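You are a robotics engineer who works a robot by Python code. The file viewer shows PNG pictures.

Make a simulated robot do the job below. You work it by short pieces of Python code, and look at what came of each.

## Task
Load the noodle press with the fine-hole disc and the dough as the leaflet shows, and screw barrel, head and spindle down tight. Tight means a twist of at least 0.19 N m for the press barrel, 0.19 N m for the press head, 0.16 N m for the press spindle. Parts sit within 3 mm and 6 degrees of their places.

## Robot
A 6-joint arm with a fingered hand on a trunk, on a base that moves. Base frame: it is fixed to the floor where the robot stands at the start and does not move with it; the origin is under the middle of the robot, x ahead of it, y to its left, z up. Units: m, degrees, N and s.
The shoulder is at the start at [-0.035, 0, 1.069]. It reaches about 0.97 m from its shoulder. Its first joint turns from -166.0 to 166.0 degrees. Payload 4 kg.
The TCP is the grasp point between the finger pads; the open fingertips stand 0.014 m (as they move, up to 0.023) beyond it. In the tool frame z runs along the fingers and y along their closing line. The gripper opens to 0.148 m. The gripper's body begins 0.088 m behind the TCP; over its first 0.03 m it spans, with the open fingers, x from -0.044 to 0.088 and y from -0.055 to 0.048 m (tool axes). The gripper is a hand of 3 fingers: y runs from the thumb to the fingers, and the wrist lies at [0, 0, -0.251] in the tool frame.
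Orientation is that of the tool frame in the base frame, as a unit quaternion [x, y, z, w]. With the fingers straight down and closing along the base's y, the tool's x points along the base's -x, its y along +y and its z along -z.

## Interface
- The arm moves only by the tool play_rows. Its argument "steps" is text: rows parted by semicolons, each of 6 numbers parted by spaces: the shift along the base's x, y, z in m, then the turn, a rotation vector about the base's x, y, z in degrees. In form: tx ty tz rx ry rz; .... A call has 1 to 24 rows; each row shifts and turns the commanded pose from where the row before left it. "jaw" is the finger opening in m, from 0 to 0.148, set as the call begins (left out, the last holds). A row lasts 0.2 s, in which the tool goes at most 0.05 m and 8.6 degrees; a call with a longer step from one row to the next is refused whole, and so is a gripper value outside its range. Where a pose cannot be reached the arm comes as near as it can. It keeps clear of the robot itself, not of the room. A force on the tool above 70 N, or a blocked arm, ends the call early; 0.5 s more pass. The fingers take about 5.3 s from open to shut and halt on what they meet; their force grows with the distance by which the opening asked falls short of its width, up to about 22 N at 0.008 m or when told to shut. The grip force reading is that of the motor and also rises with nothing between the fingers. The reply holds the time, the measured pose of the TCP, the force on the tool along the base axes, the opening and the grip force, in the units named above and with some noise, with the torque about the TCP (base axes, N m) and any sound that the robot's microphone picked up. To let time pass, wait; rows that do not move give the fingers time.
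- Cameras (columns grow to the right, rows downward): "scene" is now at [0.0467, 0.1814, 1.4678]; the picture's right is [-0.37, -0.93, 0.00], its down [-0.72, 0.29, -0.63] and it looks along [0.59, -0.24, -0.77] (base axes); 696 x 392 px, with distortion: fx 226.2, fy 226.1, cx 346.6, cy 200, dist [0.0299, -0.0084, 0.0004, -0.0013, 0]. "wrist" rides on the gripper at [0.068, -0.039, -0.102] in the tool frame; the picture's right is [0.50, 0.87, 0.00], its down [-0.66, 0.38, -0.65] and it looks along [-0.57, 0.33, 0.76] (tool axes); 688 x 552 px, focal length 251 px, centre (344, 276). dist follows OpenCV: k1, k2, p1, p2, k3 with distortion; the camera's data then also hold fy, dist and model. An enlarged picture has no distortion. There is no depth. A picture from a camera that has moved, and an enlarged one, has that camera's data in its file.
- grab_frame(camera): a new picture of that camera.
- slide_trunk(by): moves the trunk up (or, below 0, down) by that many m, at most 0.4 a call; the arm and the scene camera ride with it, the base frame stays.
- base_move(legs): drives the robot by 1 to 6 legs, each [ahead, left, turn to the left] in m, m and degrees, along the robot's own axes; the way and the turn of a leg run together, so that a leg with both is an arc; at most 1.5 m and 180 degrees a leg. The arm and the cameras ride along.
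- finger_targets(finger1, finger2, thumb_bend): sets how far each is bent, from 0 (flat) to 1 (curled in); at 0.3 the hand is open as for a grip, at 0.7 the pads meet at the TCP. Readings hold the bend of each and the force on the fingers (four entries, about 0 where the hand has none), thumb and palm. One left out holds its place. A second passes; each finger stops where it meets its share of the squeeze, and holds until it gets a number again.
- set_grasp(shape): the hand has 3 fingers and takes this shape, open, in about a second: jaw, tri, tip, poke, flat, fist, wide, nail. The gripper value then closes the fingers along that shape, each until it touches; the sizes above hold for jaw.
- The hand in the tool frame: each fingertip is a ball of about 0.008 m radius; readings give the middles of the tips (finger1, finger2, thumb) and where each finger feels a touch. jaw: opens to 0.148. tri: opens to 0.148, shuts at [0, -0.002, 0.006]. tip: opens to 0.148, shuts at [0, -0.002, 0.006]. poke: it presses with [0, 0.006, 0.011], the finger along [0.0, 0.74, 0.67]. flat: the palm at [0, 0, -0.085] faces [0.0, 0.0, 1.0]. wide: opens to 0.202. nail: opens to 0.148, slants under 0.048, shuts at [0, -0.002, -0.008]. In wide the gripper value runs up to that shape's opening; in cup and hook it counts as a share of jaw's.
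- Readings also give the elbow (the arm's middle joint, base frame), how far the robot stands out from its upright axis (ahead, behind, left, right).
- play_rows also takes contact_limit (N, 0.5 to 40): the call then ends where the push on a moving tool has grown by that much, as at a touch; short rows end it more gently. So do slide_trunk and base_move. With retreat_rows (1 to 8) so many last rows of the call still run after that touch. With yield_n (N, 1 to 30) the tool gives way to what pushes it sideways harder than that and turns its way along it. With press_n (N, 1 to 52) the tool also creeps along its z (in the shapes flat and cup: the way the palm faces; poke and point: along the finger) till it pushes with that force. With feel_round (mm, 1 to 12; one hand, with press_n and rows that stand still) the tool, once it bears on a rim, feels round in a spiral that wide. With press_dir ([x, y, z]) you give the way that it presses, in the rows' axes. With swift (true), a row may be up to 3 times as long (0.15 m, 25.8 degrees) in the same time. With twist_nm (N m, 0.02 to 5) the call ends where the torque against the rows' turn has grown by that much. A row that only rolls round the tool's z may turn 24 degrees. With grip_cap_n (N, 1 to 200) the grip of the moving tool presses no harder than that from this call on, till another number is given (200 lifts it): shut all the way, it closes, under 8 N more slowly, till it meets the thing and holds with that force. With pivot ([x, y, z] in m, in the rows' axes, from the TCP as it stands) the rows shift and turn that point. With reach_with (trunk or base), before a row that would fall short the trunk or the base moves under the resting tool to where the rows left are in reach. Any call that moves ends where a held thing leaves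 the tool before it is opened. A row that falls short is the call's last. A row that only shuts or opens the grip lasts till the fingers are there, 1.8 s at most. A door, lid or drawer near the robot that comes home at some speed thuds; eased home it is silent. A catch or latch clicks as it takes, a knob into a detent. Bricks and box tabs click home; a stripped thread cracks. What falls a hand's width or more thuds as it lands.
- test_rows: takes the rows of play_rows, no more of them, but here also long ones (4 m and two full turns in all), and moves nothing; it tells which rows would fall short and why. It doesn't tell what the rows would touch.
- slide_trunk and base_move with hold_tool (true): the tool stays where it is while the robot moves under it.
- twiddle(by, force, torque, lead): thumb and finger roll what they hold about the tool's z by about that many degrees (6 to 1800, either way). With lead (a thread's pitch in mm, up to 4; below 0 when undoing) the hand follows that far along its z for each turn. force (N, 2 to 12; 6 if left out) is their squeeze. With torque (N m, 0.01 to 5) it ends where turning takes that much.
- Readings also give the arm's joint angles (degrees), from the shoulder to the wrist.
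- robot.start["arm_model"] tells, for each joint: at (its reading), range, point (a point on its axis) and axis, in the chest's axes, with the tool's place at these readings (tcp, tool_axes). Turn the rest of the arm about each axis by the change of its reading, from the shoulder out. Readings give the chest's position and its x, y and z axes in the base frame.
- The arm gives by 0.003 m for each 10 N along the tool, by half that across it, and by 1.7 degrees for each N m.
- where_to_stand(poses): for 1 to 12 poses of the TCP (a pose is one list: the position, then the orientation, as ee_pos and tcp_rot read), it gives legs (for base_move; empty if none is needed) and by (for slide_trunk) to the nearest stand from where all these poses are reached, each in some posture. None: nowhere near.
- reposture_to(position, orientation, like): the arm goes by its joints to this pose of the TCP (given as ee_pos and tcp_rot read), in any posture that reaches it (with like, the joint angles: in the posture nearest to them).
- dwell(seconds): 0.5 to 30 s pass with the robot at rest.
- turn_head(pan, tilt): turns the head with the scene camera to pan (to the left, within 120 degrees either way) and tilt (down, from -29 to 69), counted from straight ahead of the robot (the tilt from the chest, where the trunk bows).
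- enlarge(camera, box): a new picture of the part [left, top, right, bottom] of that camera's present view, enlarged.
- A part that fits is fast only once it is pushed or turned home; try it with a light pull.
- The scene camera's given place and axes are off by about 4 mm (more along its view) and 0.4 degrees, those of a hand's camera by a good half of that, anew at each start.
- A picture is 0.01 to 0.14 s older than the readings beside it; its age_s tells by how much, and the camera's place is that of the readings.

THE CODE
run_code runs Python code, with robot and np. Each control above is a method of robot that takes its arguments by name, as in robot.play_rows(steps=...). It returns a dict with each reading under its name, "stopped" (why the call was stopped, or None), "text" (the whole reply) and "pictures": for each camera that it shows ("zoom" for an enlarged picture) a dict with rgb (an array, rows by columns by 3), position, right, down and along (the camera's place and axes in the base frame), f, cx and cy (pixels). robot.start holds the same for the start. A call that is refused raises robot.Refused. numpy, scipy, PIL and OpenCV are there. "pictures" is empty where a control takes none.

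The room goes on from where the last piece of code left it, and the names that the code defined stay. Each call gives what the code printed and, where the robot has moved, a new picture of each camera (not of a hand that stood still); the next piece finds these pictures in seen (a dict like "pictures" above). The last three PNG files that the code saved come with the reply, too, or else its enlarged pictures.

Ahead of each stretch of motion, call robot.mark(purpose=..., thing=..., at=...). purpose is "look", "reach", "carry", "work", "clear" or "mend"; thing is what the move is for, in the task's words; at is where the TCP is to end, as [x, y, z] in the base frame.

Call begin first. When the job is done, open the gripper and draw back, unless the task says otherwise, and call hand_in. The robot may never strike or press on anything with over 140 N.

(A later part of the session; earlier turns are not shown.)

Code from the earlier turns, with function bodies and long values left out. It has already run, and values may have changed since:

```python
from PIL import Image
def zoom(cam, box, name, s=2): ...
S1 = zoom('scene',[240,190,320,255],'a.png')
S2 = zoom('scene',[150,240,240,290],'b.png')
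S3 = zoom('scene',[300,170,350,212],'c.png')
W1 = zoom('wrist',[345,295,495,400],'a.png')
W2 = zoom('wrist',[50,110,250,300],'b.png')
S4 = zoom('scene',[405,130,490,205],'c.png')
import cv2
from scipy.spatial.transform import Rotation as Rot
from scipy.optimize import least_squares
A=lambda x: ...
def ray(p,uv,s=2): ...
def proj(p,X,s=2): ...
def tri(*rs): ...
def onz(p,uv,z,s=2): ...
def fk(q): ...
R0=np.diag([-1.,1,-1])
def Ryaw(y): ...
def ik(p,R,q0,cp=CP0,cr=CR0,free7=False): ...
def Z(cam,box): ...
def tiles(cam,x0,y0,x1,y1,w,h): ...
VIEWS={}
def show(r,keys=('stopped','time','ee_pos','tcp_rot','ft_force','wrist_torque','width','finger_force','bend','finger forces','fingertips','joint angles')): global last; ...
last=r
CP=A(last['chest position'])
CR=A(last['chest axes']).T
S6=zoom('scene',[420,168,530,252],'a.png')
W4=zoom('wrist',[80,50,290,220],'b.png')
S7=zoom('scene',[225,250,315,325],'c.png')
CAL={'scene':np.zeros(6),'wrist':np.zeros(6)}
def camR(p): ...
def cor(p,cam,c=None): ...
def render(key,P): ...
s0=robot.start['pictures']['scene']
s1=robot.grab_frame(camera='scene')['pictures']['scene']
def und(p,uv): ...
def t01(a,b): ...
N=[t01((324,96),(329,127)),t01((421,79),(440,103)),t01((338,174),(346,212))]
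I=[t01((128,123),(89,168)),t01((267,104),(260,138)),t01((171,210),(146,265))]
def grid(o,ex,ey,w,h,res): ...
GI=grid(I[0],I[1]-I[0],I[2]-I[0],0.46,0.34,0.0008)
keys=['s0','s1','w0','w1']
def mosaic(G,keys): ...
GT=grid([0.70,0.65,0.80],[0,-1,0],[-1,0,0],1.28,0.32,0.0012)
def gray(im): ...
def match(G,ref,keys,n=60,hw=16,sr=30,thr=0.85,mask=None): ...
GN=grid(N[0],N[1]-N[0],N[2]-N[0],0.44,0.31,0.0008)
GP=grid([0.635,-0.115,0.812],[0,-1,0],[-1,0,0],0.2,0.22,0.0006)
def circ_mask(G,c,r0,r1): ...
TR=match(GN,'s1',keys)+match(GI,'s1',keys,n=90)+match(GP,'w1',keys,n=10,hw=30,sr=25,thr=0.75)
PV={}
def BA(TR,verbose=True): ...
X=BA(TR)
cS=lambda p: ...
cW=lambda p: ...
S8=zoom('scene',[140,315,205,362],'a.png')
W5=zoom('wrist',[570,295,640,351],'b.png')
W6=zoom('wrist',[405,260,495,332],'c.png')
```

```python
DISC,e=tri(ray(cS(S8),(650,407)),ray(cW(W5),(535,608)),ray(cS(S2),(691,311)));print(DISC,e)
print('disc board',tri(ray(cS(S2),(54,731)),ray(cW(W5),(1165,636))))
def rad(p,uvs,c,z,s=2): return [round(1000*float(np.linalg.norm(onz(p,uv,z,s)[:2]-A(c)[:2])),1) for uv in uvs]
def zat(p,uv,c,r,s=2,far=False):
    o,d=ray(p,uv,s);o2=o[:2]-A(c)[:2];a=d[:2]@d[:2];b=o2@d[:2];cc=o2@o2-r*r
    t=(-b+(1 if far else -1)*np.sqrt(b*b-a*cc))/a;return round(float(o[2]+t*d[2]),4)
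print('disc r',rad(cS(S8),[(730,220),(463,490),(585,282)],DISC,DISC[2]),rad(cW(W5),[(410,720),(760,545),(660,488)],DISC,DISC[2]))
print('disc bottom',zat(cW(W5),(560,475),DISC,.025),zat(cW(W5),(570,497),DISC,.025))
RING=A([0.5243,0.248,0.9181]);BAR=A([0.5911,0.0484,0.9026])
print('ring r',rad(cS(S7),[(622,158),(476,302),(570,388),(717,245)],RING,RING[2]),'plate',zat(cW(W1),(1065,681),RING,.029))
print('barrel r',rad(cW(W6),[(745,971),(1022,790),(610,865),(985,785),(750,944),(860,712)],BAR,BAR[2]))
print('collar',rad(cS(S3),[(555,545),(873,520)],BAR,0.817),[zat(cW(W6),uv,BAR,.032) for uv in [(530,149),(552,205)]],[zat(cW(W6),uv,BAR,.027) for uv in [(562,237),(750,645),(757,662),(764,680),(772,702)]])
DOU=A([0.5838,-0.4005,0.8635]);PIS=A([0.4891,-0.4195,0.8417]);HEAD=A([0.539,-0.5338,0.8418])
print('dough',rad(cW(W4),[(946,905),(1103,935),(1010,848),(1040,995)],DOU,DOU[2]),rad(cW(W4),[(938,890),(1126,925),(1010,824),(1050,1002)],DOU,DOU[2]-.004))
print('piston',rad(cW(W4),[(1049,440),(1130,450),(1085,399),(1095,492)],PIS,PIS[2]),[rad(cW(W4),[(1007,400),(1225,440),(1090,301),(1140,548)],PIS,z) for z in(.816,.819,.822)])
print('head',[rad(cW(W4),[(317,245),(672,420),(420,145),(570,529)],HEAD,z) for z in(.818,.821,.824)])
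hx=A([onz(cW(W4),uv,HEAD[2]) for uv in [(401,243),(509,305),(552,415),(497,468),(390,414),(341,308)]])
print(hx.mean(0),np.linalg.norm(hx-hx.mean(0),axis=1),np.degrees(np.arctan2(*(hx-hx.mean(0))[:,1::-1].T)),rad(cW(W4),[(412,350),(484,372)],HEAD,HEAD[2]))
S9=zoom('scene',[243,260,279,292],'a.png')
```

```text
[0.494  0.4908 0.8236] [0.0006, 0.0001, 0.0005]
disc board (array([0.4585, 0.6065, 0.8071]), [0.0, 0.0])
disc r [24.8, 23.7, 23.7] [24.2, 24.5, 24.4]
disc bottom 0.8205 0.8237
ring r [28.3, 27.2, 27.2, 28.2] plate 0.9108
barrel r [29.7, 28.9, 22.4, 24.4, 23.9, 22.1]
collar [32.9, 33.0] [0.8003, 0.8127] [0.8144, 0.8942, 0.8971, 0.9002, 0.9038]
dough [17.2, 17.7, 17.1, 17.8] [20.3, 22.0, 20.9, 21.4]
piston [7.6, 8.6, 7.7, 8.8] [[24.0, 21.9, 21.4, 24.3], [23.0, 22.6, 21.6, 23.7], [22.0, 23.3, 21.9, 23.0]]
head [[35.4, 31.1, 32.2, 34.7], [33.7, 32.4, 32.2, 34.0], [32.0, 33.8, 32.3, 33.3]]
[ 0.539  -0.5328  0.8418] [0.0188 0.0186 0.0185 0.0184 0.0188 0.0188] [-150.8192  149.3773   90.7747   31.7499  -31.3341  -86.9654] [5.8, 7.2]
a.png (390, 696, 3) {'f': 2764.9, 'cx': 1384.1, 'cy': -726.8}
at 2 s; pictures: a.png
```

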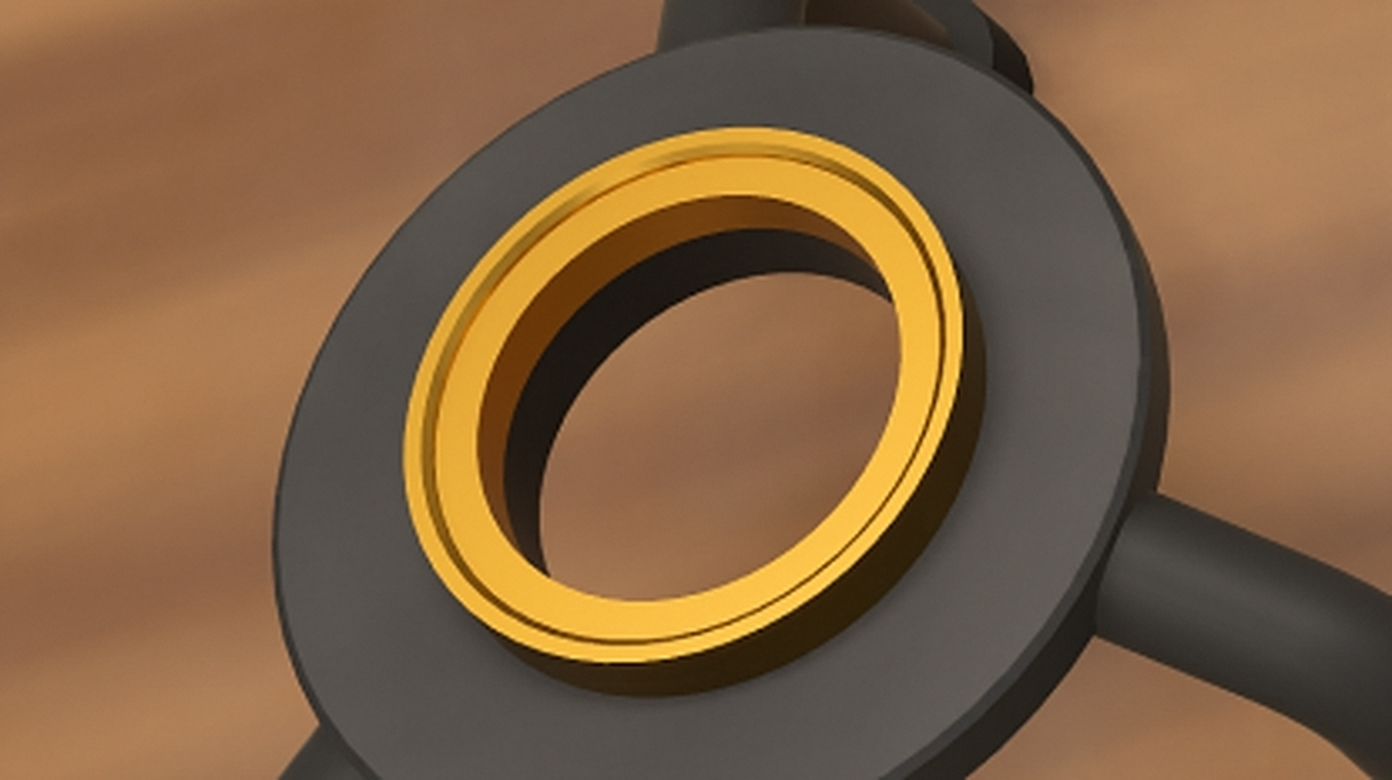

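```python
def fmt(rows): return '; '.join(' '.join('%.5f'%v for v in r) for r in rows)
P0=A(last['ee_pos'])
def test(wps):
    rows=[];p=A(last['ee_pos']);y=yaw_of(last)
    for w,yy in wps:
        rows.append(list(A(w)-p)+[0,0,yy-y]);p=A(w);y=yy
    print(robot.test_rows(steps=fmt(rows))['text'])
def yaw_of(r):
    R=Rot.from_quat(r['tcp_rot']).as_matrix()@R0.T
    return float(np.degrees(np.arctan2(R[1,0],R[0,0])))
test([([0.50,0.20,1.02],40),([0.494,0.491,0.90],90),([0.494,0.491,0.835],90),([0.494,0.491,0.96],90),([0.524,0.248,0.96],90),([0.524,0.248,0.93],90),([0.524,0.248,1.0],90),([0.524,0.248,1.05],90),([0.524,0.248,1.1],90),([0.524,0.248,1.15],90),([0.524,0.248,1.19],90)])
test([([0.50,0.20,1.02],40),([0.524,0.248,1.0],120),([0.524,0.248,1.0],0),([0.524,0.248,1.0],-100),([0.524,0.248,1.0],-205)])
test([([0.524,0.248,1.17],120),([0.524,0.248,1.15],0),([0.524,0.248,1.14],-100),([0.524,0.248,1.13],-205)])
test([([0.61,-0.502,1.0],0),([0.61,-0.502,0.92],0),([0.539,-0.533,0.9],0),([0.539,-0.533,0.83],0),([0.584,-0.40,0.86],0),([0.489,-0.42,0.845],0)])
```

```text
would fall short: row 1, 2, 3, 4, 5, 6, 7, 8, 9, 10, 11 (row 1: the arm would meet the robot's body; short by 0.465 m and 36.0 degrees; another posture of the arm reaches the last pose; with reach_with the robot looks for a place from which the rows are in reach)
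fingertips at the last pose, as now bent (base frame): [[0.483, 0.177, 1.185], [0.483, 0.319, 1.185], [0.606, 0.248, 1.185]]
would fall short: row 1, 2, 3, 4, 5 (row 1: the arm would meet the robot's body; short by 0.465 m and 36.0 degrees; another posture of the arm reaches the last pose; with reach_with the robot looks for a place from which the rows are in reach)
fingertips at the last pose, as now bent (base frame): [[0.571, 0.181, 0.995], [0.443, 0.241, 0.995], [0.559, 0.322, 0.995]]
would fall short: row 1, 2, 3, 4 (row 1: the arm would meet the robot's body; short by 0.508 m and 110.0 degrees; another posture of the arm reaches the last pose; with reach_with the robot looks for a place from which the rows are in reach)
fingertips at the last pose, as now bent (base frame): [[0.571, 0.181, 1.125], [0.443, 0.241, 1.125], [0.559, 0.322, 1.125]]
every row is in reach
fingertips at the last pose, as now bent (base frame): [[0.418, -0.379, 0.84], [0.56, -0.379, 0.84], [0.489, -0.502, 0.84]]
at 2 s; pictures: scene, wrist
```

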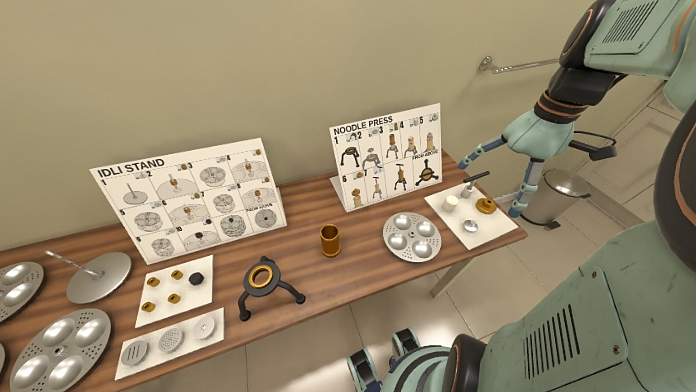

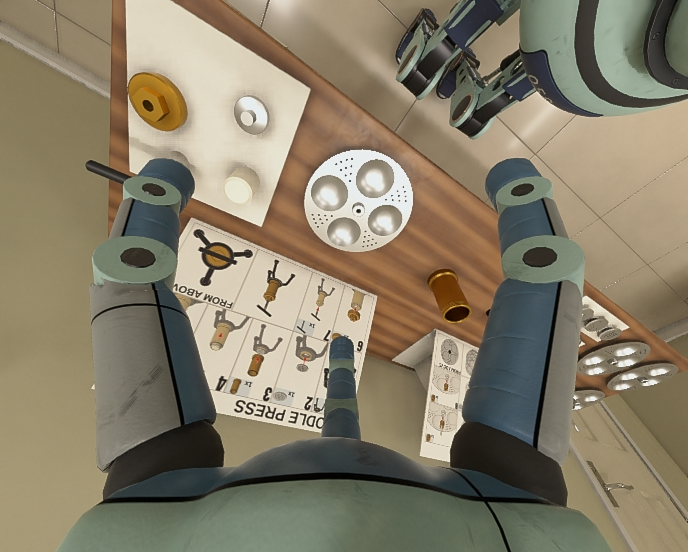

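```python
import re
def testr(wps):
    rows=[];p=A(last['ee_pos']);y=yaw_of(last)
    for w,yy in wps:
        rows.append(list(A(w)-p)+[0,0,yy-y]);p=A(w);y=yy
    return robot.test_rows(steps=fmt(rows))
SH=CP+CR@A([0.03,0,0])
def pol(r,a,z): return [SH[0]+r*np.cos(np.radians(a)),SH[1]+r*np.sin(np.radians(a)),z]
angs=list(range(-40,80,5))
for z in (0.84,0.93,1.0,1.06,1.12,1.19):
    s=''
    for rr in (0.35,0.42,0.47,0.52,0.57,0.62,0.66):
        t=testr([(pol(rr,a,z),(a+40)*0.5) for a in angs])
        m=re.search(r'row (\d+): ([^;]*)',t['text'])
        s+='  %.2f:%s'%(rr,'ok' if not m else '%d%s'%(angs[int(m.group(1))-1],'B' if 'body' in m.group(2) else '?'))
    print(z,s)
print(t.keys())
```

```text
0.84   0.35:ok  0.42:ok  0.47:ok  0.52:ok  0.57:ok  0.62:ok  0.66:ok
0.93   0.35:70B  0.42:75B  0.47:ok  0.52:ok  0.57:ok  0.62:ok  0.66:ok
1.0   0.35:ok  0.42:70B  0.47:75B  0.52:ok  0.57:ok  0.62:ok  0.66:ok
1.06   0.35:ok  0.42:65B  0.47:70B  0.52:75B  0.57:ok  0.62:ok  0.66:ok
1.12   0.35:75B  0.42:70B  0.47:70B  0.52:75B  0.57:ok  0.62:ok  0.66:35?
1.19   0.35:-35B  0.42:65B  0.47:65B  0.52:70B  0.57:75B  0.62:ok  0.66:-40?
dict_keys(['stopped', 'text', 'would fall short', 'fingertips at the last pose, as now bent (base frame)', 'pictures'])
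at 2 s; pictures: scene, wrist
```

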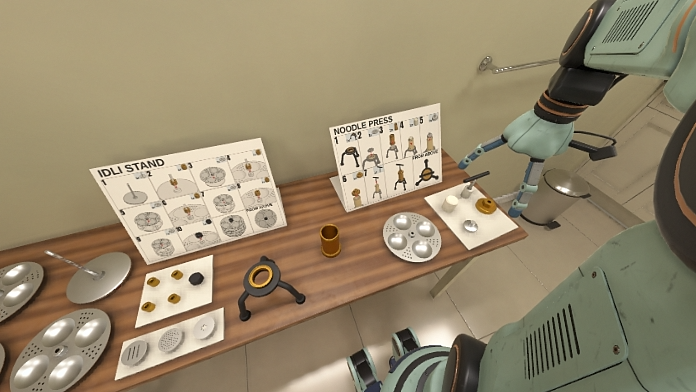

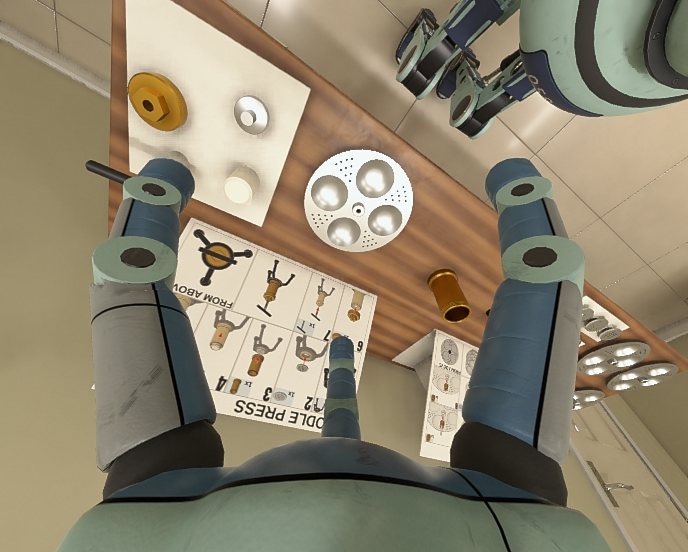

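```python
from scipy.interpolate import PchipInterpolator, CubicSpline
def prof(n,ramp=2.5):
    t=(np.arange(n)+.5);v=np.minimum(1,np.minimum(t,n-t)/ramp);return np.r_[0,np.cumsum(v)]/v.sum()
def path_rows(wps,dyaw=0,p0=None,vmax=0.047,wmax=8.2,nmin=3,yawspan=(0,1),ramp=2.5):
    p0=A(last['ee_pos']) if p0 is None else A(p0)
    W=np.vstack([p0]+[A(w) for w in wps])
    s=np.r_[0,np.cumsum(np.linalg.norm(np.diff(W,axis=0),axis=1)+1e-9)]
    f=PchipInterpolator(s,W);D=f(np.linspace(0,s[-1],600));L=np.r_[0,np.cumsum(np.linalg.norm(np.diff(D,axis=0),axis=1)+1e-12)]
    for n in range(nmin,200):
        u=prof(n,ramp);P=np.stack([np.interp(u*L[-1],L,D[:,k]) for k in range(3)],1)
        Y=dyaw*np.clip((u-yawspan[0])/(yawspan[1]-yawspan[0]),0,1)
        d=np.diff(P,axis=0);dy=np.diff(Y)
        if np.linalg.norm(d,axis=1).max()<=vmax and abs(dy).max()<=wmax: break
    return np.c_[d,np.zeros((n,2)),dy]
def play(rows,quiet=False,**kw):
    global last
    rows=np.atleast_2d(rows)
    for i in range(0,len(rows),24):
        r=robot.play_rows(steps=fmt(rows[i:i+24]),**kw);last=r
        if r['stopped']: break
    if not quiet: brief(r)
    return r
SKIP=('shape','elbow','trunk travel','robot x','stands out','chest','head pan')
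def brief(r): print('\n'.join(l for l in r['text'].split('\n') if not l.startswith(SKIP)),'\nyaw',round(yaw_of(r),1))
def ok(rows):
    rows=np.atleast_2d(rows)
    if len(rows)>24:
        k=int(np.ceil(len(rows)/24));rows=A([rows[i:i+k].sum(0) for i in range(0,len(rows),k)])
    t=robot.test_rows(steps=fmt(rows))['text']
    if not t.startswith('every row'): print(t)
    return t.startswith('every row')
rows=path_rows([[0.575,-0.10,1.08],[0.585,0.18,1.03],[0.51,0.45,0.95],[0.494,0.491,0.872]],90,vmax=0.049)
print(len(rows));print(A(last['ee_pos'])+np.cumsum(rows[:,:3],0))
if ok(rows):
    robot.mark(purpose='reach',thing='fine-hole disc',at=[0.494,0.491,0.836])
    play(rows,jaw=0.066)
```

```text
22
[[ 0.4462 -0.2925  1.1271]
 [ 0.4663 -0.2735  1.1218]
 [ 0.4987 -0.2406  1.113 ]
 [ 0.5285 -0.2055  1.1041]
 [ 0.5537 -0.167   1.0948]
 [ 0.5709 -0.1245  1.0853]
 [ 0.5765 -0.0789  1.0757]
 [ 0.5793 -0.0327  1.0674]
 [ 0.5815  0.0136  1.0598]
 [ 0.5831  0.0599  1.0523]
 [ 0.5843  0.1062  1.0445]
 [ 0.5849  0.1524  1.0359]
 [ 0.5843  0.1983  1.026 ]
 [ 0.578   0.244   1.0169]
 [ 0.5672  0.2888  1.0079]
 [ 0.5536  0.3326  0.998 ]
 [ 0.5384  0.3754  0.986 ]
 [ 0.5226  0.4167  0.9701]
 [ 0.5085  0.4543  0.9461]
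 [ 0.4996  0.4778  0.9067]
 [ 0.4954  0.4879  0.8808]
 [ 0.494   0.491   0.872 ]]
time: 6.8
ee_pos: [0.494, 0.4897, 0.8733]
tcp_rot: [0.708, -0.707, 0.003, 0.001]
ft_force: [0.8, -0.3, 0.3]
wrist_torque: [0.01, 0.01, -0.02]
width: 0.0661
finger_force: 0.1
bend: [0.52, 0.52, 0.52]
finger forces: [0.0, 0.1, 0.0, 0.1, 0.0, 0.0]
fingertips: [[0.0353, 0.0208, 0.006], [-0.0355, 0.0208, 0.006], [-0.0006, -0.0407, 0.0065]]
joint angles: [-59.8, 46.8, 0.0, 69.4, -10.1, 59.3, -115.4]
joints allow a turn about the tool's z of: [280.0, -50.0] 
yaw 90.1
at 7 s; pictures: scene, wrist
```

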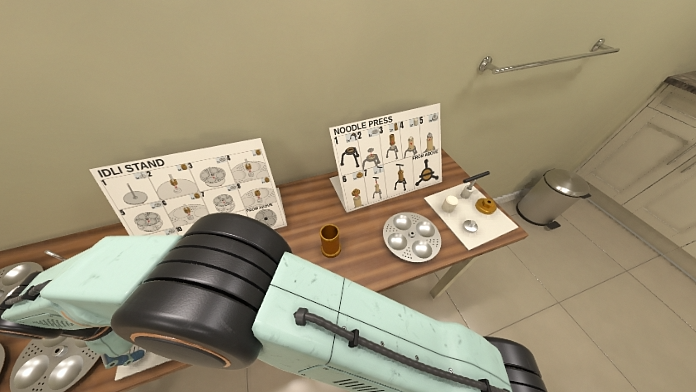

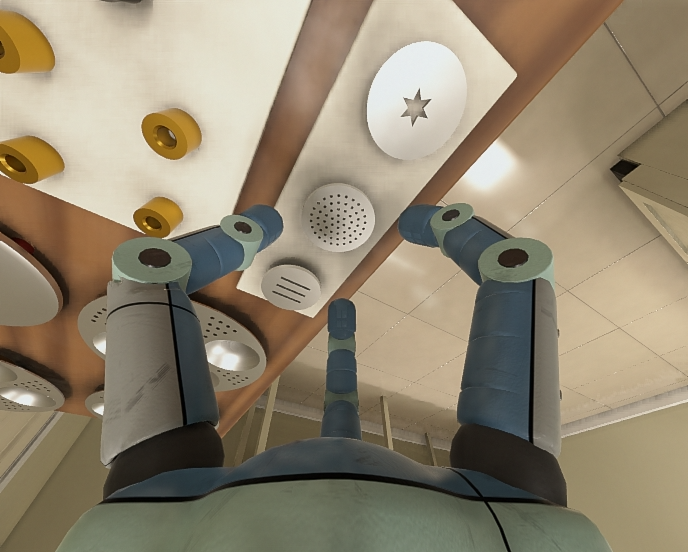

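```python
VIEWS['w2']=('wrist',tiles('wrist',0,0,540,420,220,176))
W7=zoom('wrist',[200,140,490,372],'a.png')
VIEWS['s1'][1].append(S8);VIEWS['w1'][1].append(W5);VIEWS['s0'][1].append(S2)
GD=grid([0.54,0.62,0.8236],[0,-1,0],[-1,0,0],0.25,0.09,0.0003)
Image.fromarray(np.vstack([render(k,GD['P']) for k in ['s0','s1','w1','w2']])).save('b.png')
print(onz(cW(W7),(647,374),0.8236))
```

```text
a.png (552, 688, 3) {'f': 595.9, 'cx': 341.6, 'cy': 323.4}
[0.4989 0.4925 0.8236]
at 7 s; pictures: a.png, b.png
```

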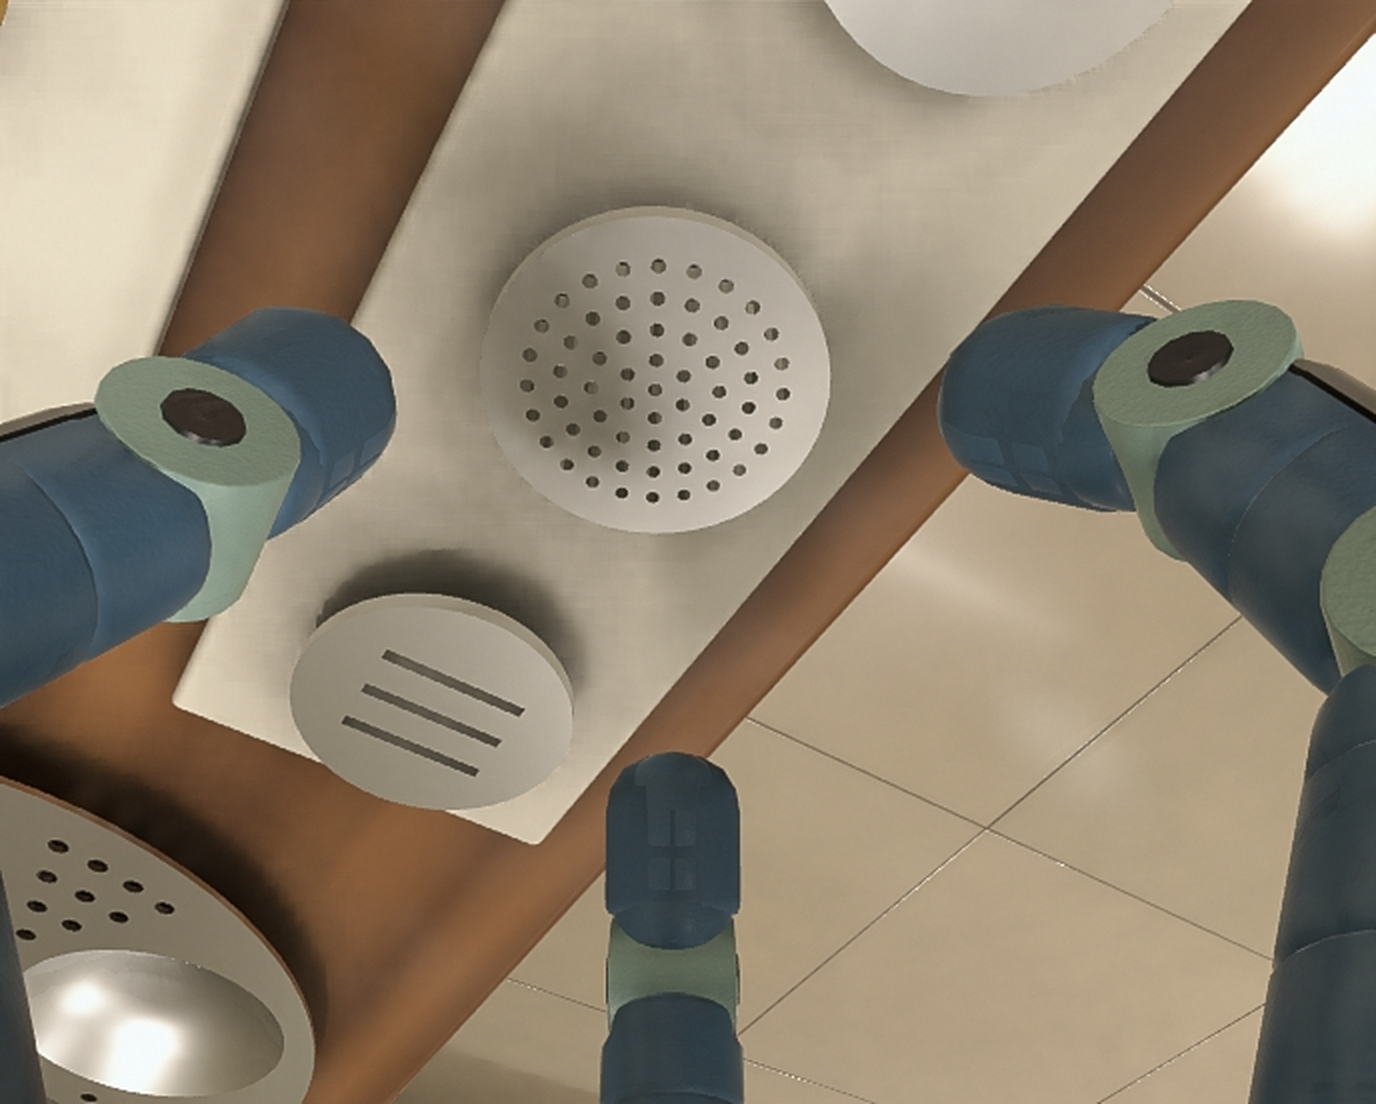

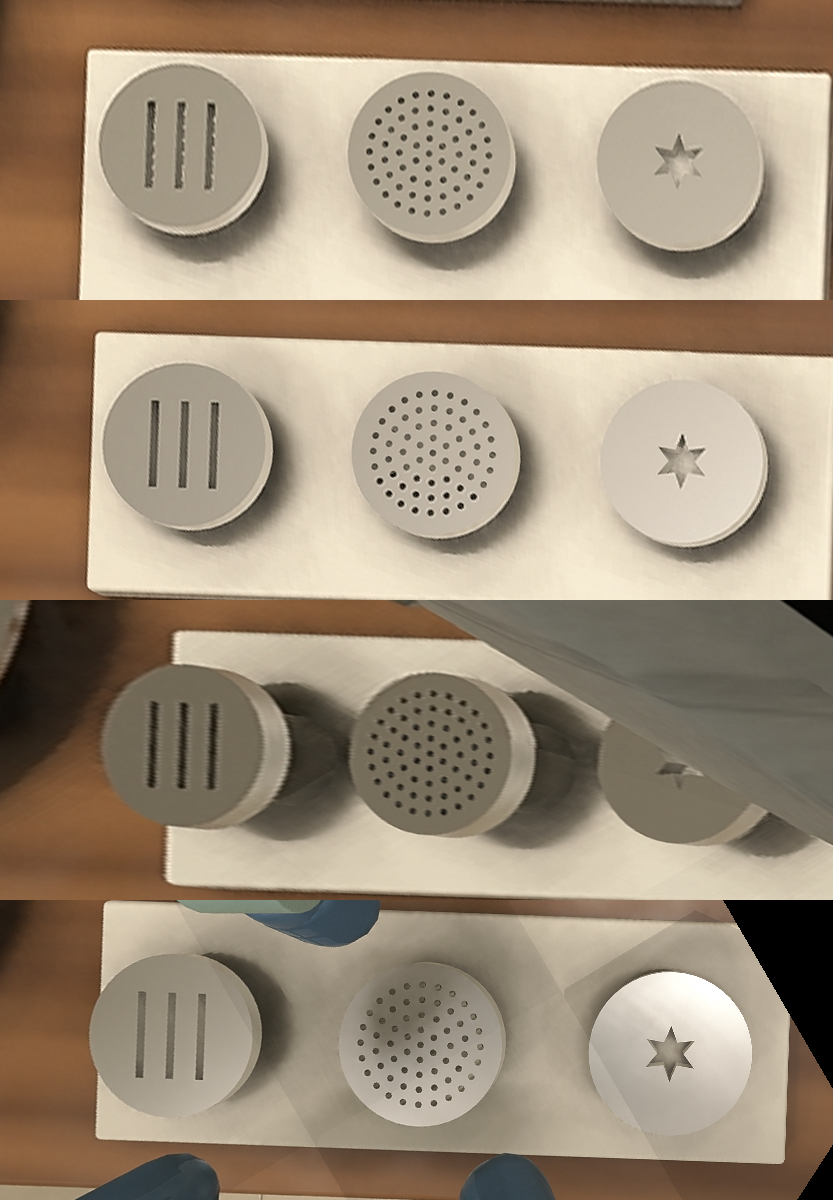

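```python
def match_at(G,ref,keys,pts,hw,sr,thr=0.6):
    g={k:gray(render(k,G['P'])) for k in keys};g={k:v-cv2.GaussianBlur(v,(0,0),6) for k,v in g.items()}
    tr=[]
    for x,y in pts:
        T=g[ref][y-hw:y+hw+1,x-hw:x+hw+1];ob={};sc={}
        for k in keys:
            x0=max(0,x-hw-sr);y0=max(0,y-hw-sr)
            c=cv2.matchTemplate(g[k][y0:y+hw+sr+1,x0:x+hw+sr+1],T,cv2.TM_CCOEFF_NORMED)
            j,i=np.unravel_index(c.argmax(),c.shape)
            if c[j,i]<thr or i in(0,c.shape[1]-1) or j in(0,c.shape[0]-1): continue
            dx=.5*(c[j,i-1]-c[j,i+1])/(c[j,i-1]-2*c[j,i]+c[j,i+1]);dy=.5*(c[j-1,i]-c[j+1,i])/(c[j-1,i]-2*c[j,i]+c[j+1,i])
            X=G['o']+G['ex']*(x0+i+dx+hw)+G['ey']*(y0+j+dy+hw);sc[k]=(round(float(c[j,i]),2),round(float(x0+i+dx+hw-x),1),round(float(y0+j+dy+hw-y),1))
            cam,ts=VIEWS[k];q=cor(ts[0],cam);d=camR(q).T@(X-q['position']);ob[k]=d/np.linalg.norm(d)
        print(sc)
        if len(ob)>=2: tr.append(ob)
    return tr
TD=match_at(GD,'s0',['s0','s1','w1','w2'],[(180,145),(429,153)],52,22)+match_at(GD,'s0',['s0','s1','w2'],[(678,160)],36,22)
GQ=grid([0.80,1.10,0.8156],[0,-1,0],[-1,0,0],0.72,0.38,0.0009)
Image.fromarray(np.vstack([render(k,GQ['P']) for k in ['s0','s1','w2']])).save('b.png')
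GF=grid([1.0,1.6,0.0],[0,-1,0],[-1,0,0],2.4,1.4,0.004)
Image.fromarray(mosaic(GF,['s0','s1','w1','w2'])).save('c.png')
```

```text
{'s0': (1.0, -0.0, 0.0), 's1': (0.94, 4.0, -0.7), 'w1': (0.91, 2.9, 0.6), 'w2': (0.89, -9.1, -9.4)}
{'s0': (1.0, -0.0, -0.0), 's1': (0.94, 3.6, -0.6), 'w1': (0.95, 1.3, 0.2), 'w2': (0.91, -8.8, -8.7)}
{'s0': (1.0, -0.0, 0.0), 's1': (0.85, 3.3, -0.6), 'w2': (0.74, -7.8, -8.2)}
at 7 s; pictures: b.png, c.png
```

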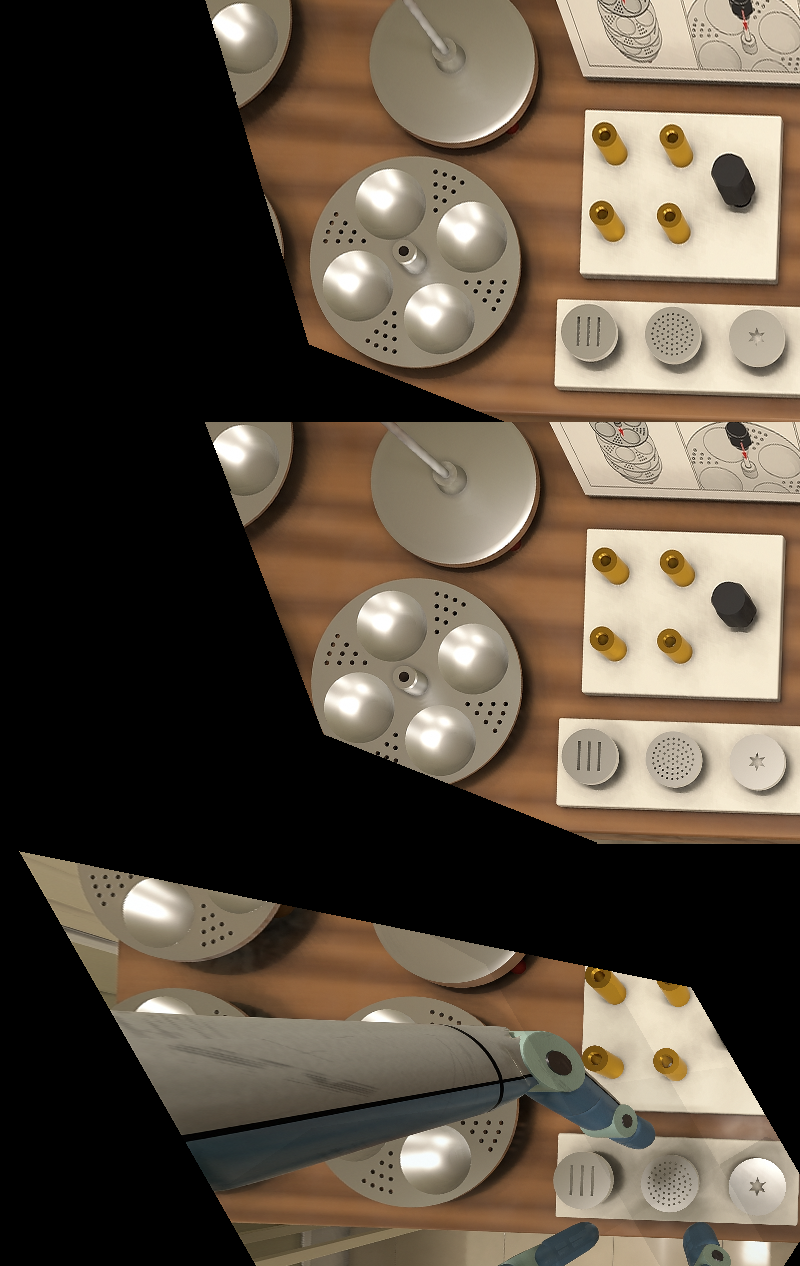

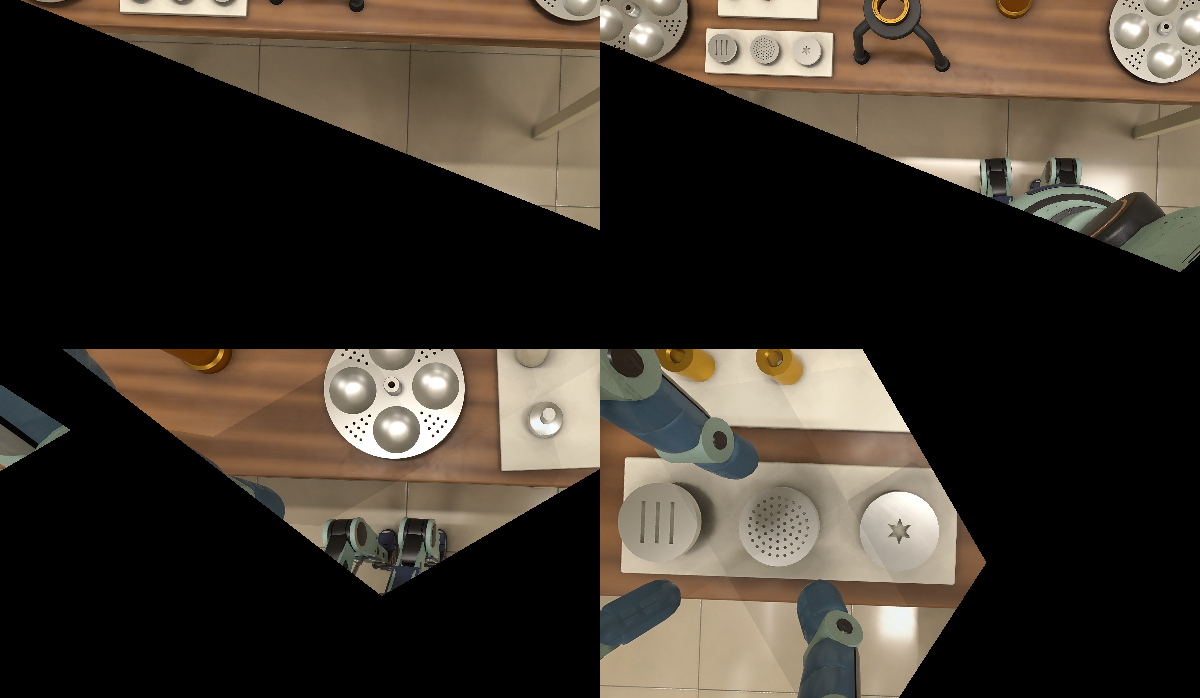

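```python
TQ=match_at(GQ,'s0',['s0','s1','w2'],[(487,293),(380,340)],20,10)
TR2=TR+TD+TD+TQ
X=BA(TR2);print(X[-5:])
print(onz(cW(W7),(656,390),X[-4,2]))
def toolT(r): return A(r['ee_pos']),Rot.from_quat(r['tcp_rot']).as_matrix()
def circle(c,r,R=np.eye(3),n=120):
    a=np.linspace(0,2*np.pi,n);return A(c)+r*(np.outer(np.cos(a),R[:,0])+np.outer(np.sin(a),R[:,1]))
def overlay(p,curves,name,s=2):
    im=np.array(Image.fromarray(p['rgb']).resize((p['rgb'].shape[1]*s,p['rgb'].shape[0]*s),Image.LANCZOS))
    cols=[(255,0,0),(0,255,0),(0,255,255),(255,0,255),(0,80,255),(255,255,0)]
    for i,c in enumerate(curves):
        cv2.polylines(im,[(proj(p,c,s)*16).astype(np.int32)],False,cols[i%6],1,cv2.LINE_AA,4)
    Image.fromarray(im).save(name)
def tipcurves(p,r):
    t,R=toolT(r);out=[]
    for f in r['fingertips']:
        c=t+R@A(f);d=c-p['position'];d/=np.linalg.norm(d);e1=np.cross(d,[0,0,1]);e1/=np.linalg.norm(e1)
        out.append(circle(c,0.008,np.stack([e1,np.cross(d,e1),d],1)))
    return out
overlay(cW(W7),tipcurves(cW(W7),last)+[circle(X[-4],0.0244)],'a.png')
t,R=toolT(last);print(R.T@(W7['position']-t),R.T@camR(W7))
t,R=toolT(robot.start);print(R.T@(W1['position']-t),R.T@camR(W1))
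```

```text
{'s0': (1.0, -0.0, 0.0), 's1': (0.97, 1.3, -0.2), 'w2': (0.88, -3.2, -3.4)}
{'s0': (1.0, -0.0, 0.0), 'w2': (0.95, -3.8, -3.9)}
scene [-2.64 -3.51 -2.57  0.2   0.02 -0.26] +- [1.17 1.59 1.62 0.1  0.1  0.09]
wrist [ 1.37 -1.03  0.95 -0.03  0.19 -0.01] +- [1.05 1.35 1.71 0.1  0.08 0.09]
s0 124 [ 0.09 -0.02 -0.02 -0.    0.02 -0.01] med mrad 0.1
s1 127 [-0.12 -0.02  0.01  0.01 -0.02  0.  ] med mrad 0.09
w0 102 [ 0.17  0.03  0.12  0.    0.05 -0.01] med mrad 0.07
w1 78 [-0.15 -0.05 -0.09 -0.01 -0.04  0.01] med mrad 0.09
w2 8 [ 0.03 -0.01 -0.01  0.    0.01 -0.  ] med mrad 0.02
[[0.4979 0.5688 0.8232]
 [0.4953 0.4939 0.8234]
 [0.4931 0.419  0.8234]
 [0.538  0.6651 0.815 ]
 [0.496  0.762  0.8151]]
[0.4952 0.494  0.8234]
[ 0.0678 -0.0406 -0.1016] [[ 0.4989 -0.6545 -0.5681]
 [ 0.8667  0.3763  0.3275]
 [-0.0006 -0.6557  0.755 ]]
[ 0.0662 -0.0393 -0.1026] [[ 0.5001 -0.6545 -0.567 ]
 [ 0.866   0.378   0.3274]
 [ 0.0001 -0.6548  0.7558]]
at 7 s; pictures: a.png
```

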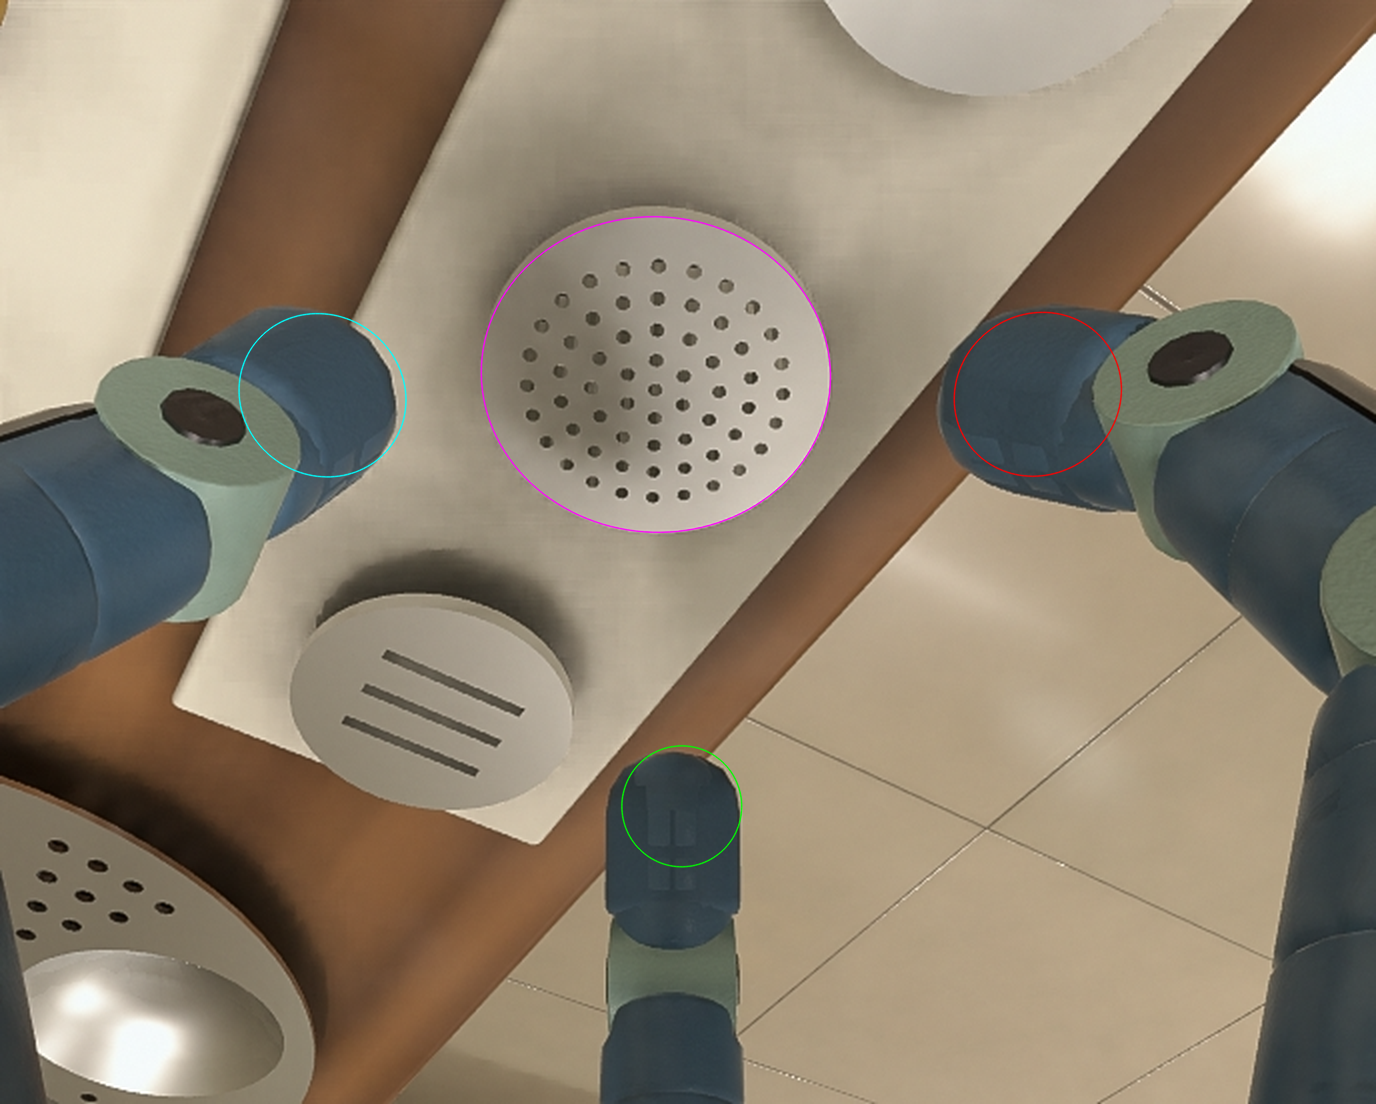

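```python
CT=A([0.06755,-0.039,-0.102]);RC=A([[0.5,-0.6545,-0.567],[0.866,0.3779,0.3274],[0,-0.6548,0.7558]])
U,_,V=np.linalg.svd(RC);RC=U@V
def pose_of(p):
    R=camR(p)@RC.T;return A(p['position'])-R@CT,R
def pose():
    return pose_of(robot.grab_frame(camera='wrist')['pictures']['wrist'])
def yawR(R):
    M=R@R0.T;return float(np.degrees(np.arctan2(M[1,0]-M[0,1],M[0,0]+M[1,1])))
def pp():
    t,R=pose();print('TCP',t,'yaw %.1f'%yawR(R),'axis deg',np.degrees(R[:2,2]).round(2));return t,R
def toolT(r): return pose()
DISC=X[-4].copy()
t,R=pp()
robot.mark(purpose='reach',thing='fine-hole disc',at=[0.4953,0.4939,0.831])
play(path_rows([[0.4953,0.4939,0.850],[0.4953,0.4939,0.831]],0,p0=t,vmax=0.014),jaw=0.059)
pp()
W8=zoom('wrist',[230,170,460,354],'a.png')
overlay(cW(W8),tipcurves(cW(W8),last)+[circle(DISC,0.0244)],'a.png')
```

```text
TCP [0.4956 0.4895 0.873 ] yaw 90.0 axis deg [ 0.1  -0.28]
time: 8.2
ee_pos: [0.4941, 0.4956, 0.8304]
tcp_rot: [0.708, -0.707, 0.002, 0.0]
ft_force: [-0.2, 1.0, -0.2]
wrist_torque: [0.01, 0.01, 0.05]
width: 0.0573
finger_force: 0.1
bend: [0.54, 0.54, 0.55]
finger forces: [0.0, 0.0, 0.0, 0.0, 0.0, 0.0]
fingertips: [[0.0318, 0.018, 0.0059], [-0.033, 0.0182, 0.0057], [0.0, -0.037, 0.0068]]
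joint angles: [-59.5, 51.0, 0.0, 68.7, -10.4, 55.9, -114.9]
joints allow a turn about the tool's z of: [280.0, -50.0] 
yaw 90.1
TCP [0.4945 0.4949 0.8308] yaw 89.8 axis deg [ 0.03 -0.32]
a.png (552, 688, 3) {'f': 751.4, 'cx': 341.0, 'cy': 317.9}
at 8 s; pictures: scene, wrist, a.png
```

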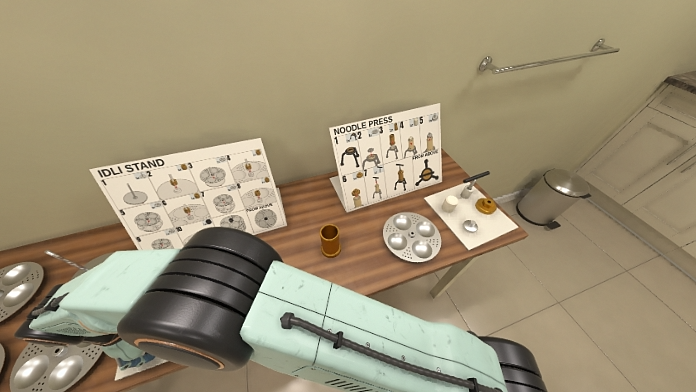

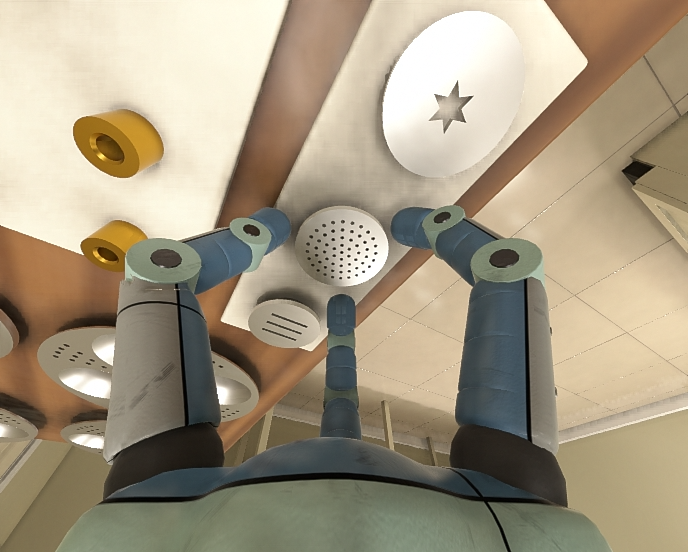

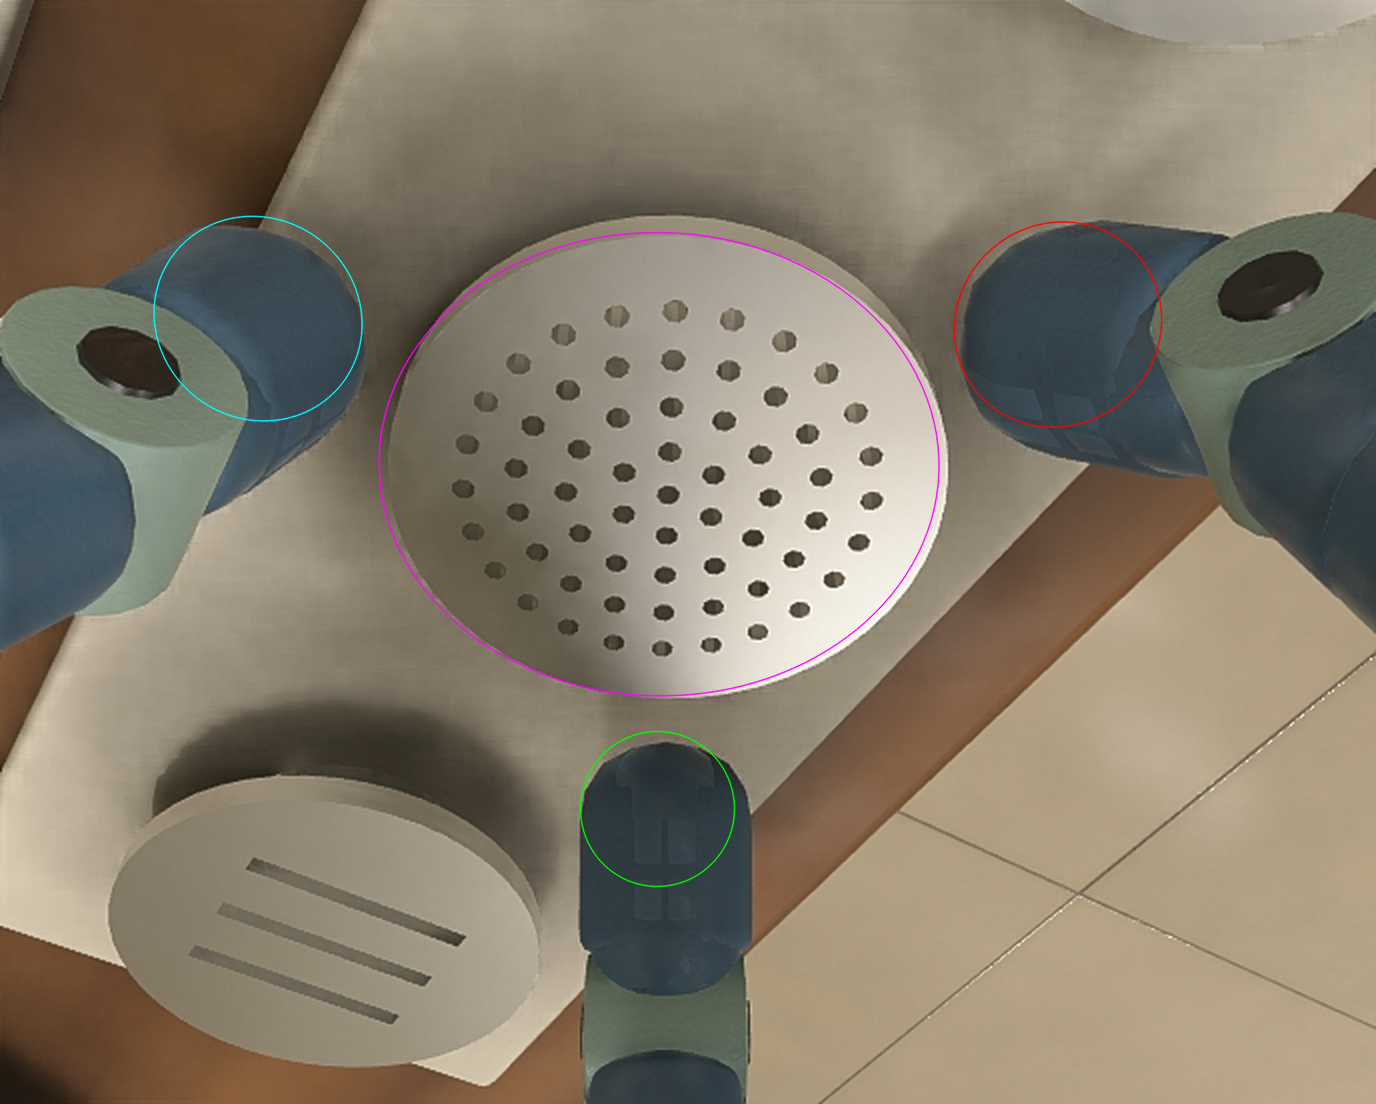

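```python
play([[0,0,-0.0006,0,0,0],[0]*6,[0]*6,[0]*6,[0]*6],jaw=0.0,grip_cap_n=8)
pp()
W9=zoom('wrist',[230,170,460,354],'a.png')
overlay(cW(W9),tipcurves(cW(W9),last)+[circle(DISC,0.0244)],'a.png')
```

```text
time: 10.2
ee_pos: [0.4948, 0.4947, 0.8299]
tcp_rot: [0.708, -0.707, 0.002, 0.0]
ft_force: [-0.9, -0.7, 0.6]
mean force: [0.21, 0.0, 0.19]
wrist_torque: [-0.03, 0.01, 0.01]
width: 0.0442
finger_force: 7.8
bend: [0.57, 0.6, 0.58]
finger forces: [7.9, 6.2, 0.0, 0.0, 8.0, 0.1]
fingertips: [[0.0282, 0.0168, 0.0059], [-0.0242, 0.0136, 0.0054], [0.0, -0.0293, 0.0053]]
touch: [[0.024, 0.014, 0.0071], [-0.0189, 0.012, 0.0056], [0.0005, -0.0229, 0.006]]
joint angles: [-59.4, 51.1, 0.0, 68.7, -10.4, 55.8, -115.0]
joints allow a turn about the tool's z of: [280.0, -50.0] 
yaw 90.1
TCP [0.495  0.4948 0.8322] yaw 90.0 axis deg [ 0.12 -0.27]
a.png (552, 688, 3) {'f': 751.4, 'cx': 341.0, 'cy': 317.9}
at 10 s; pictures: scene, wrist, a.png
```

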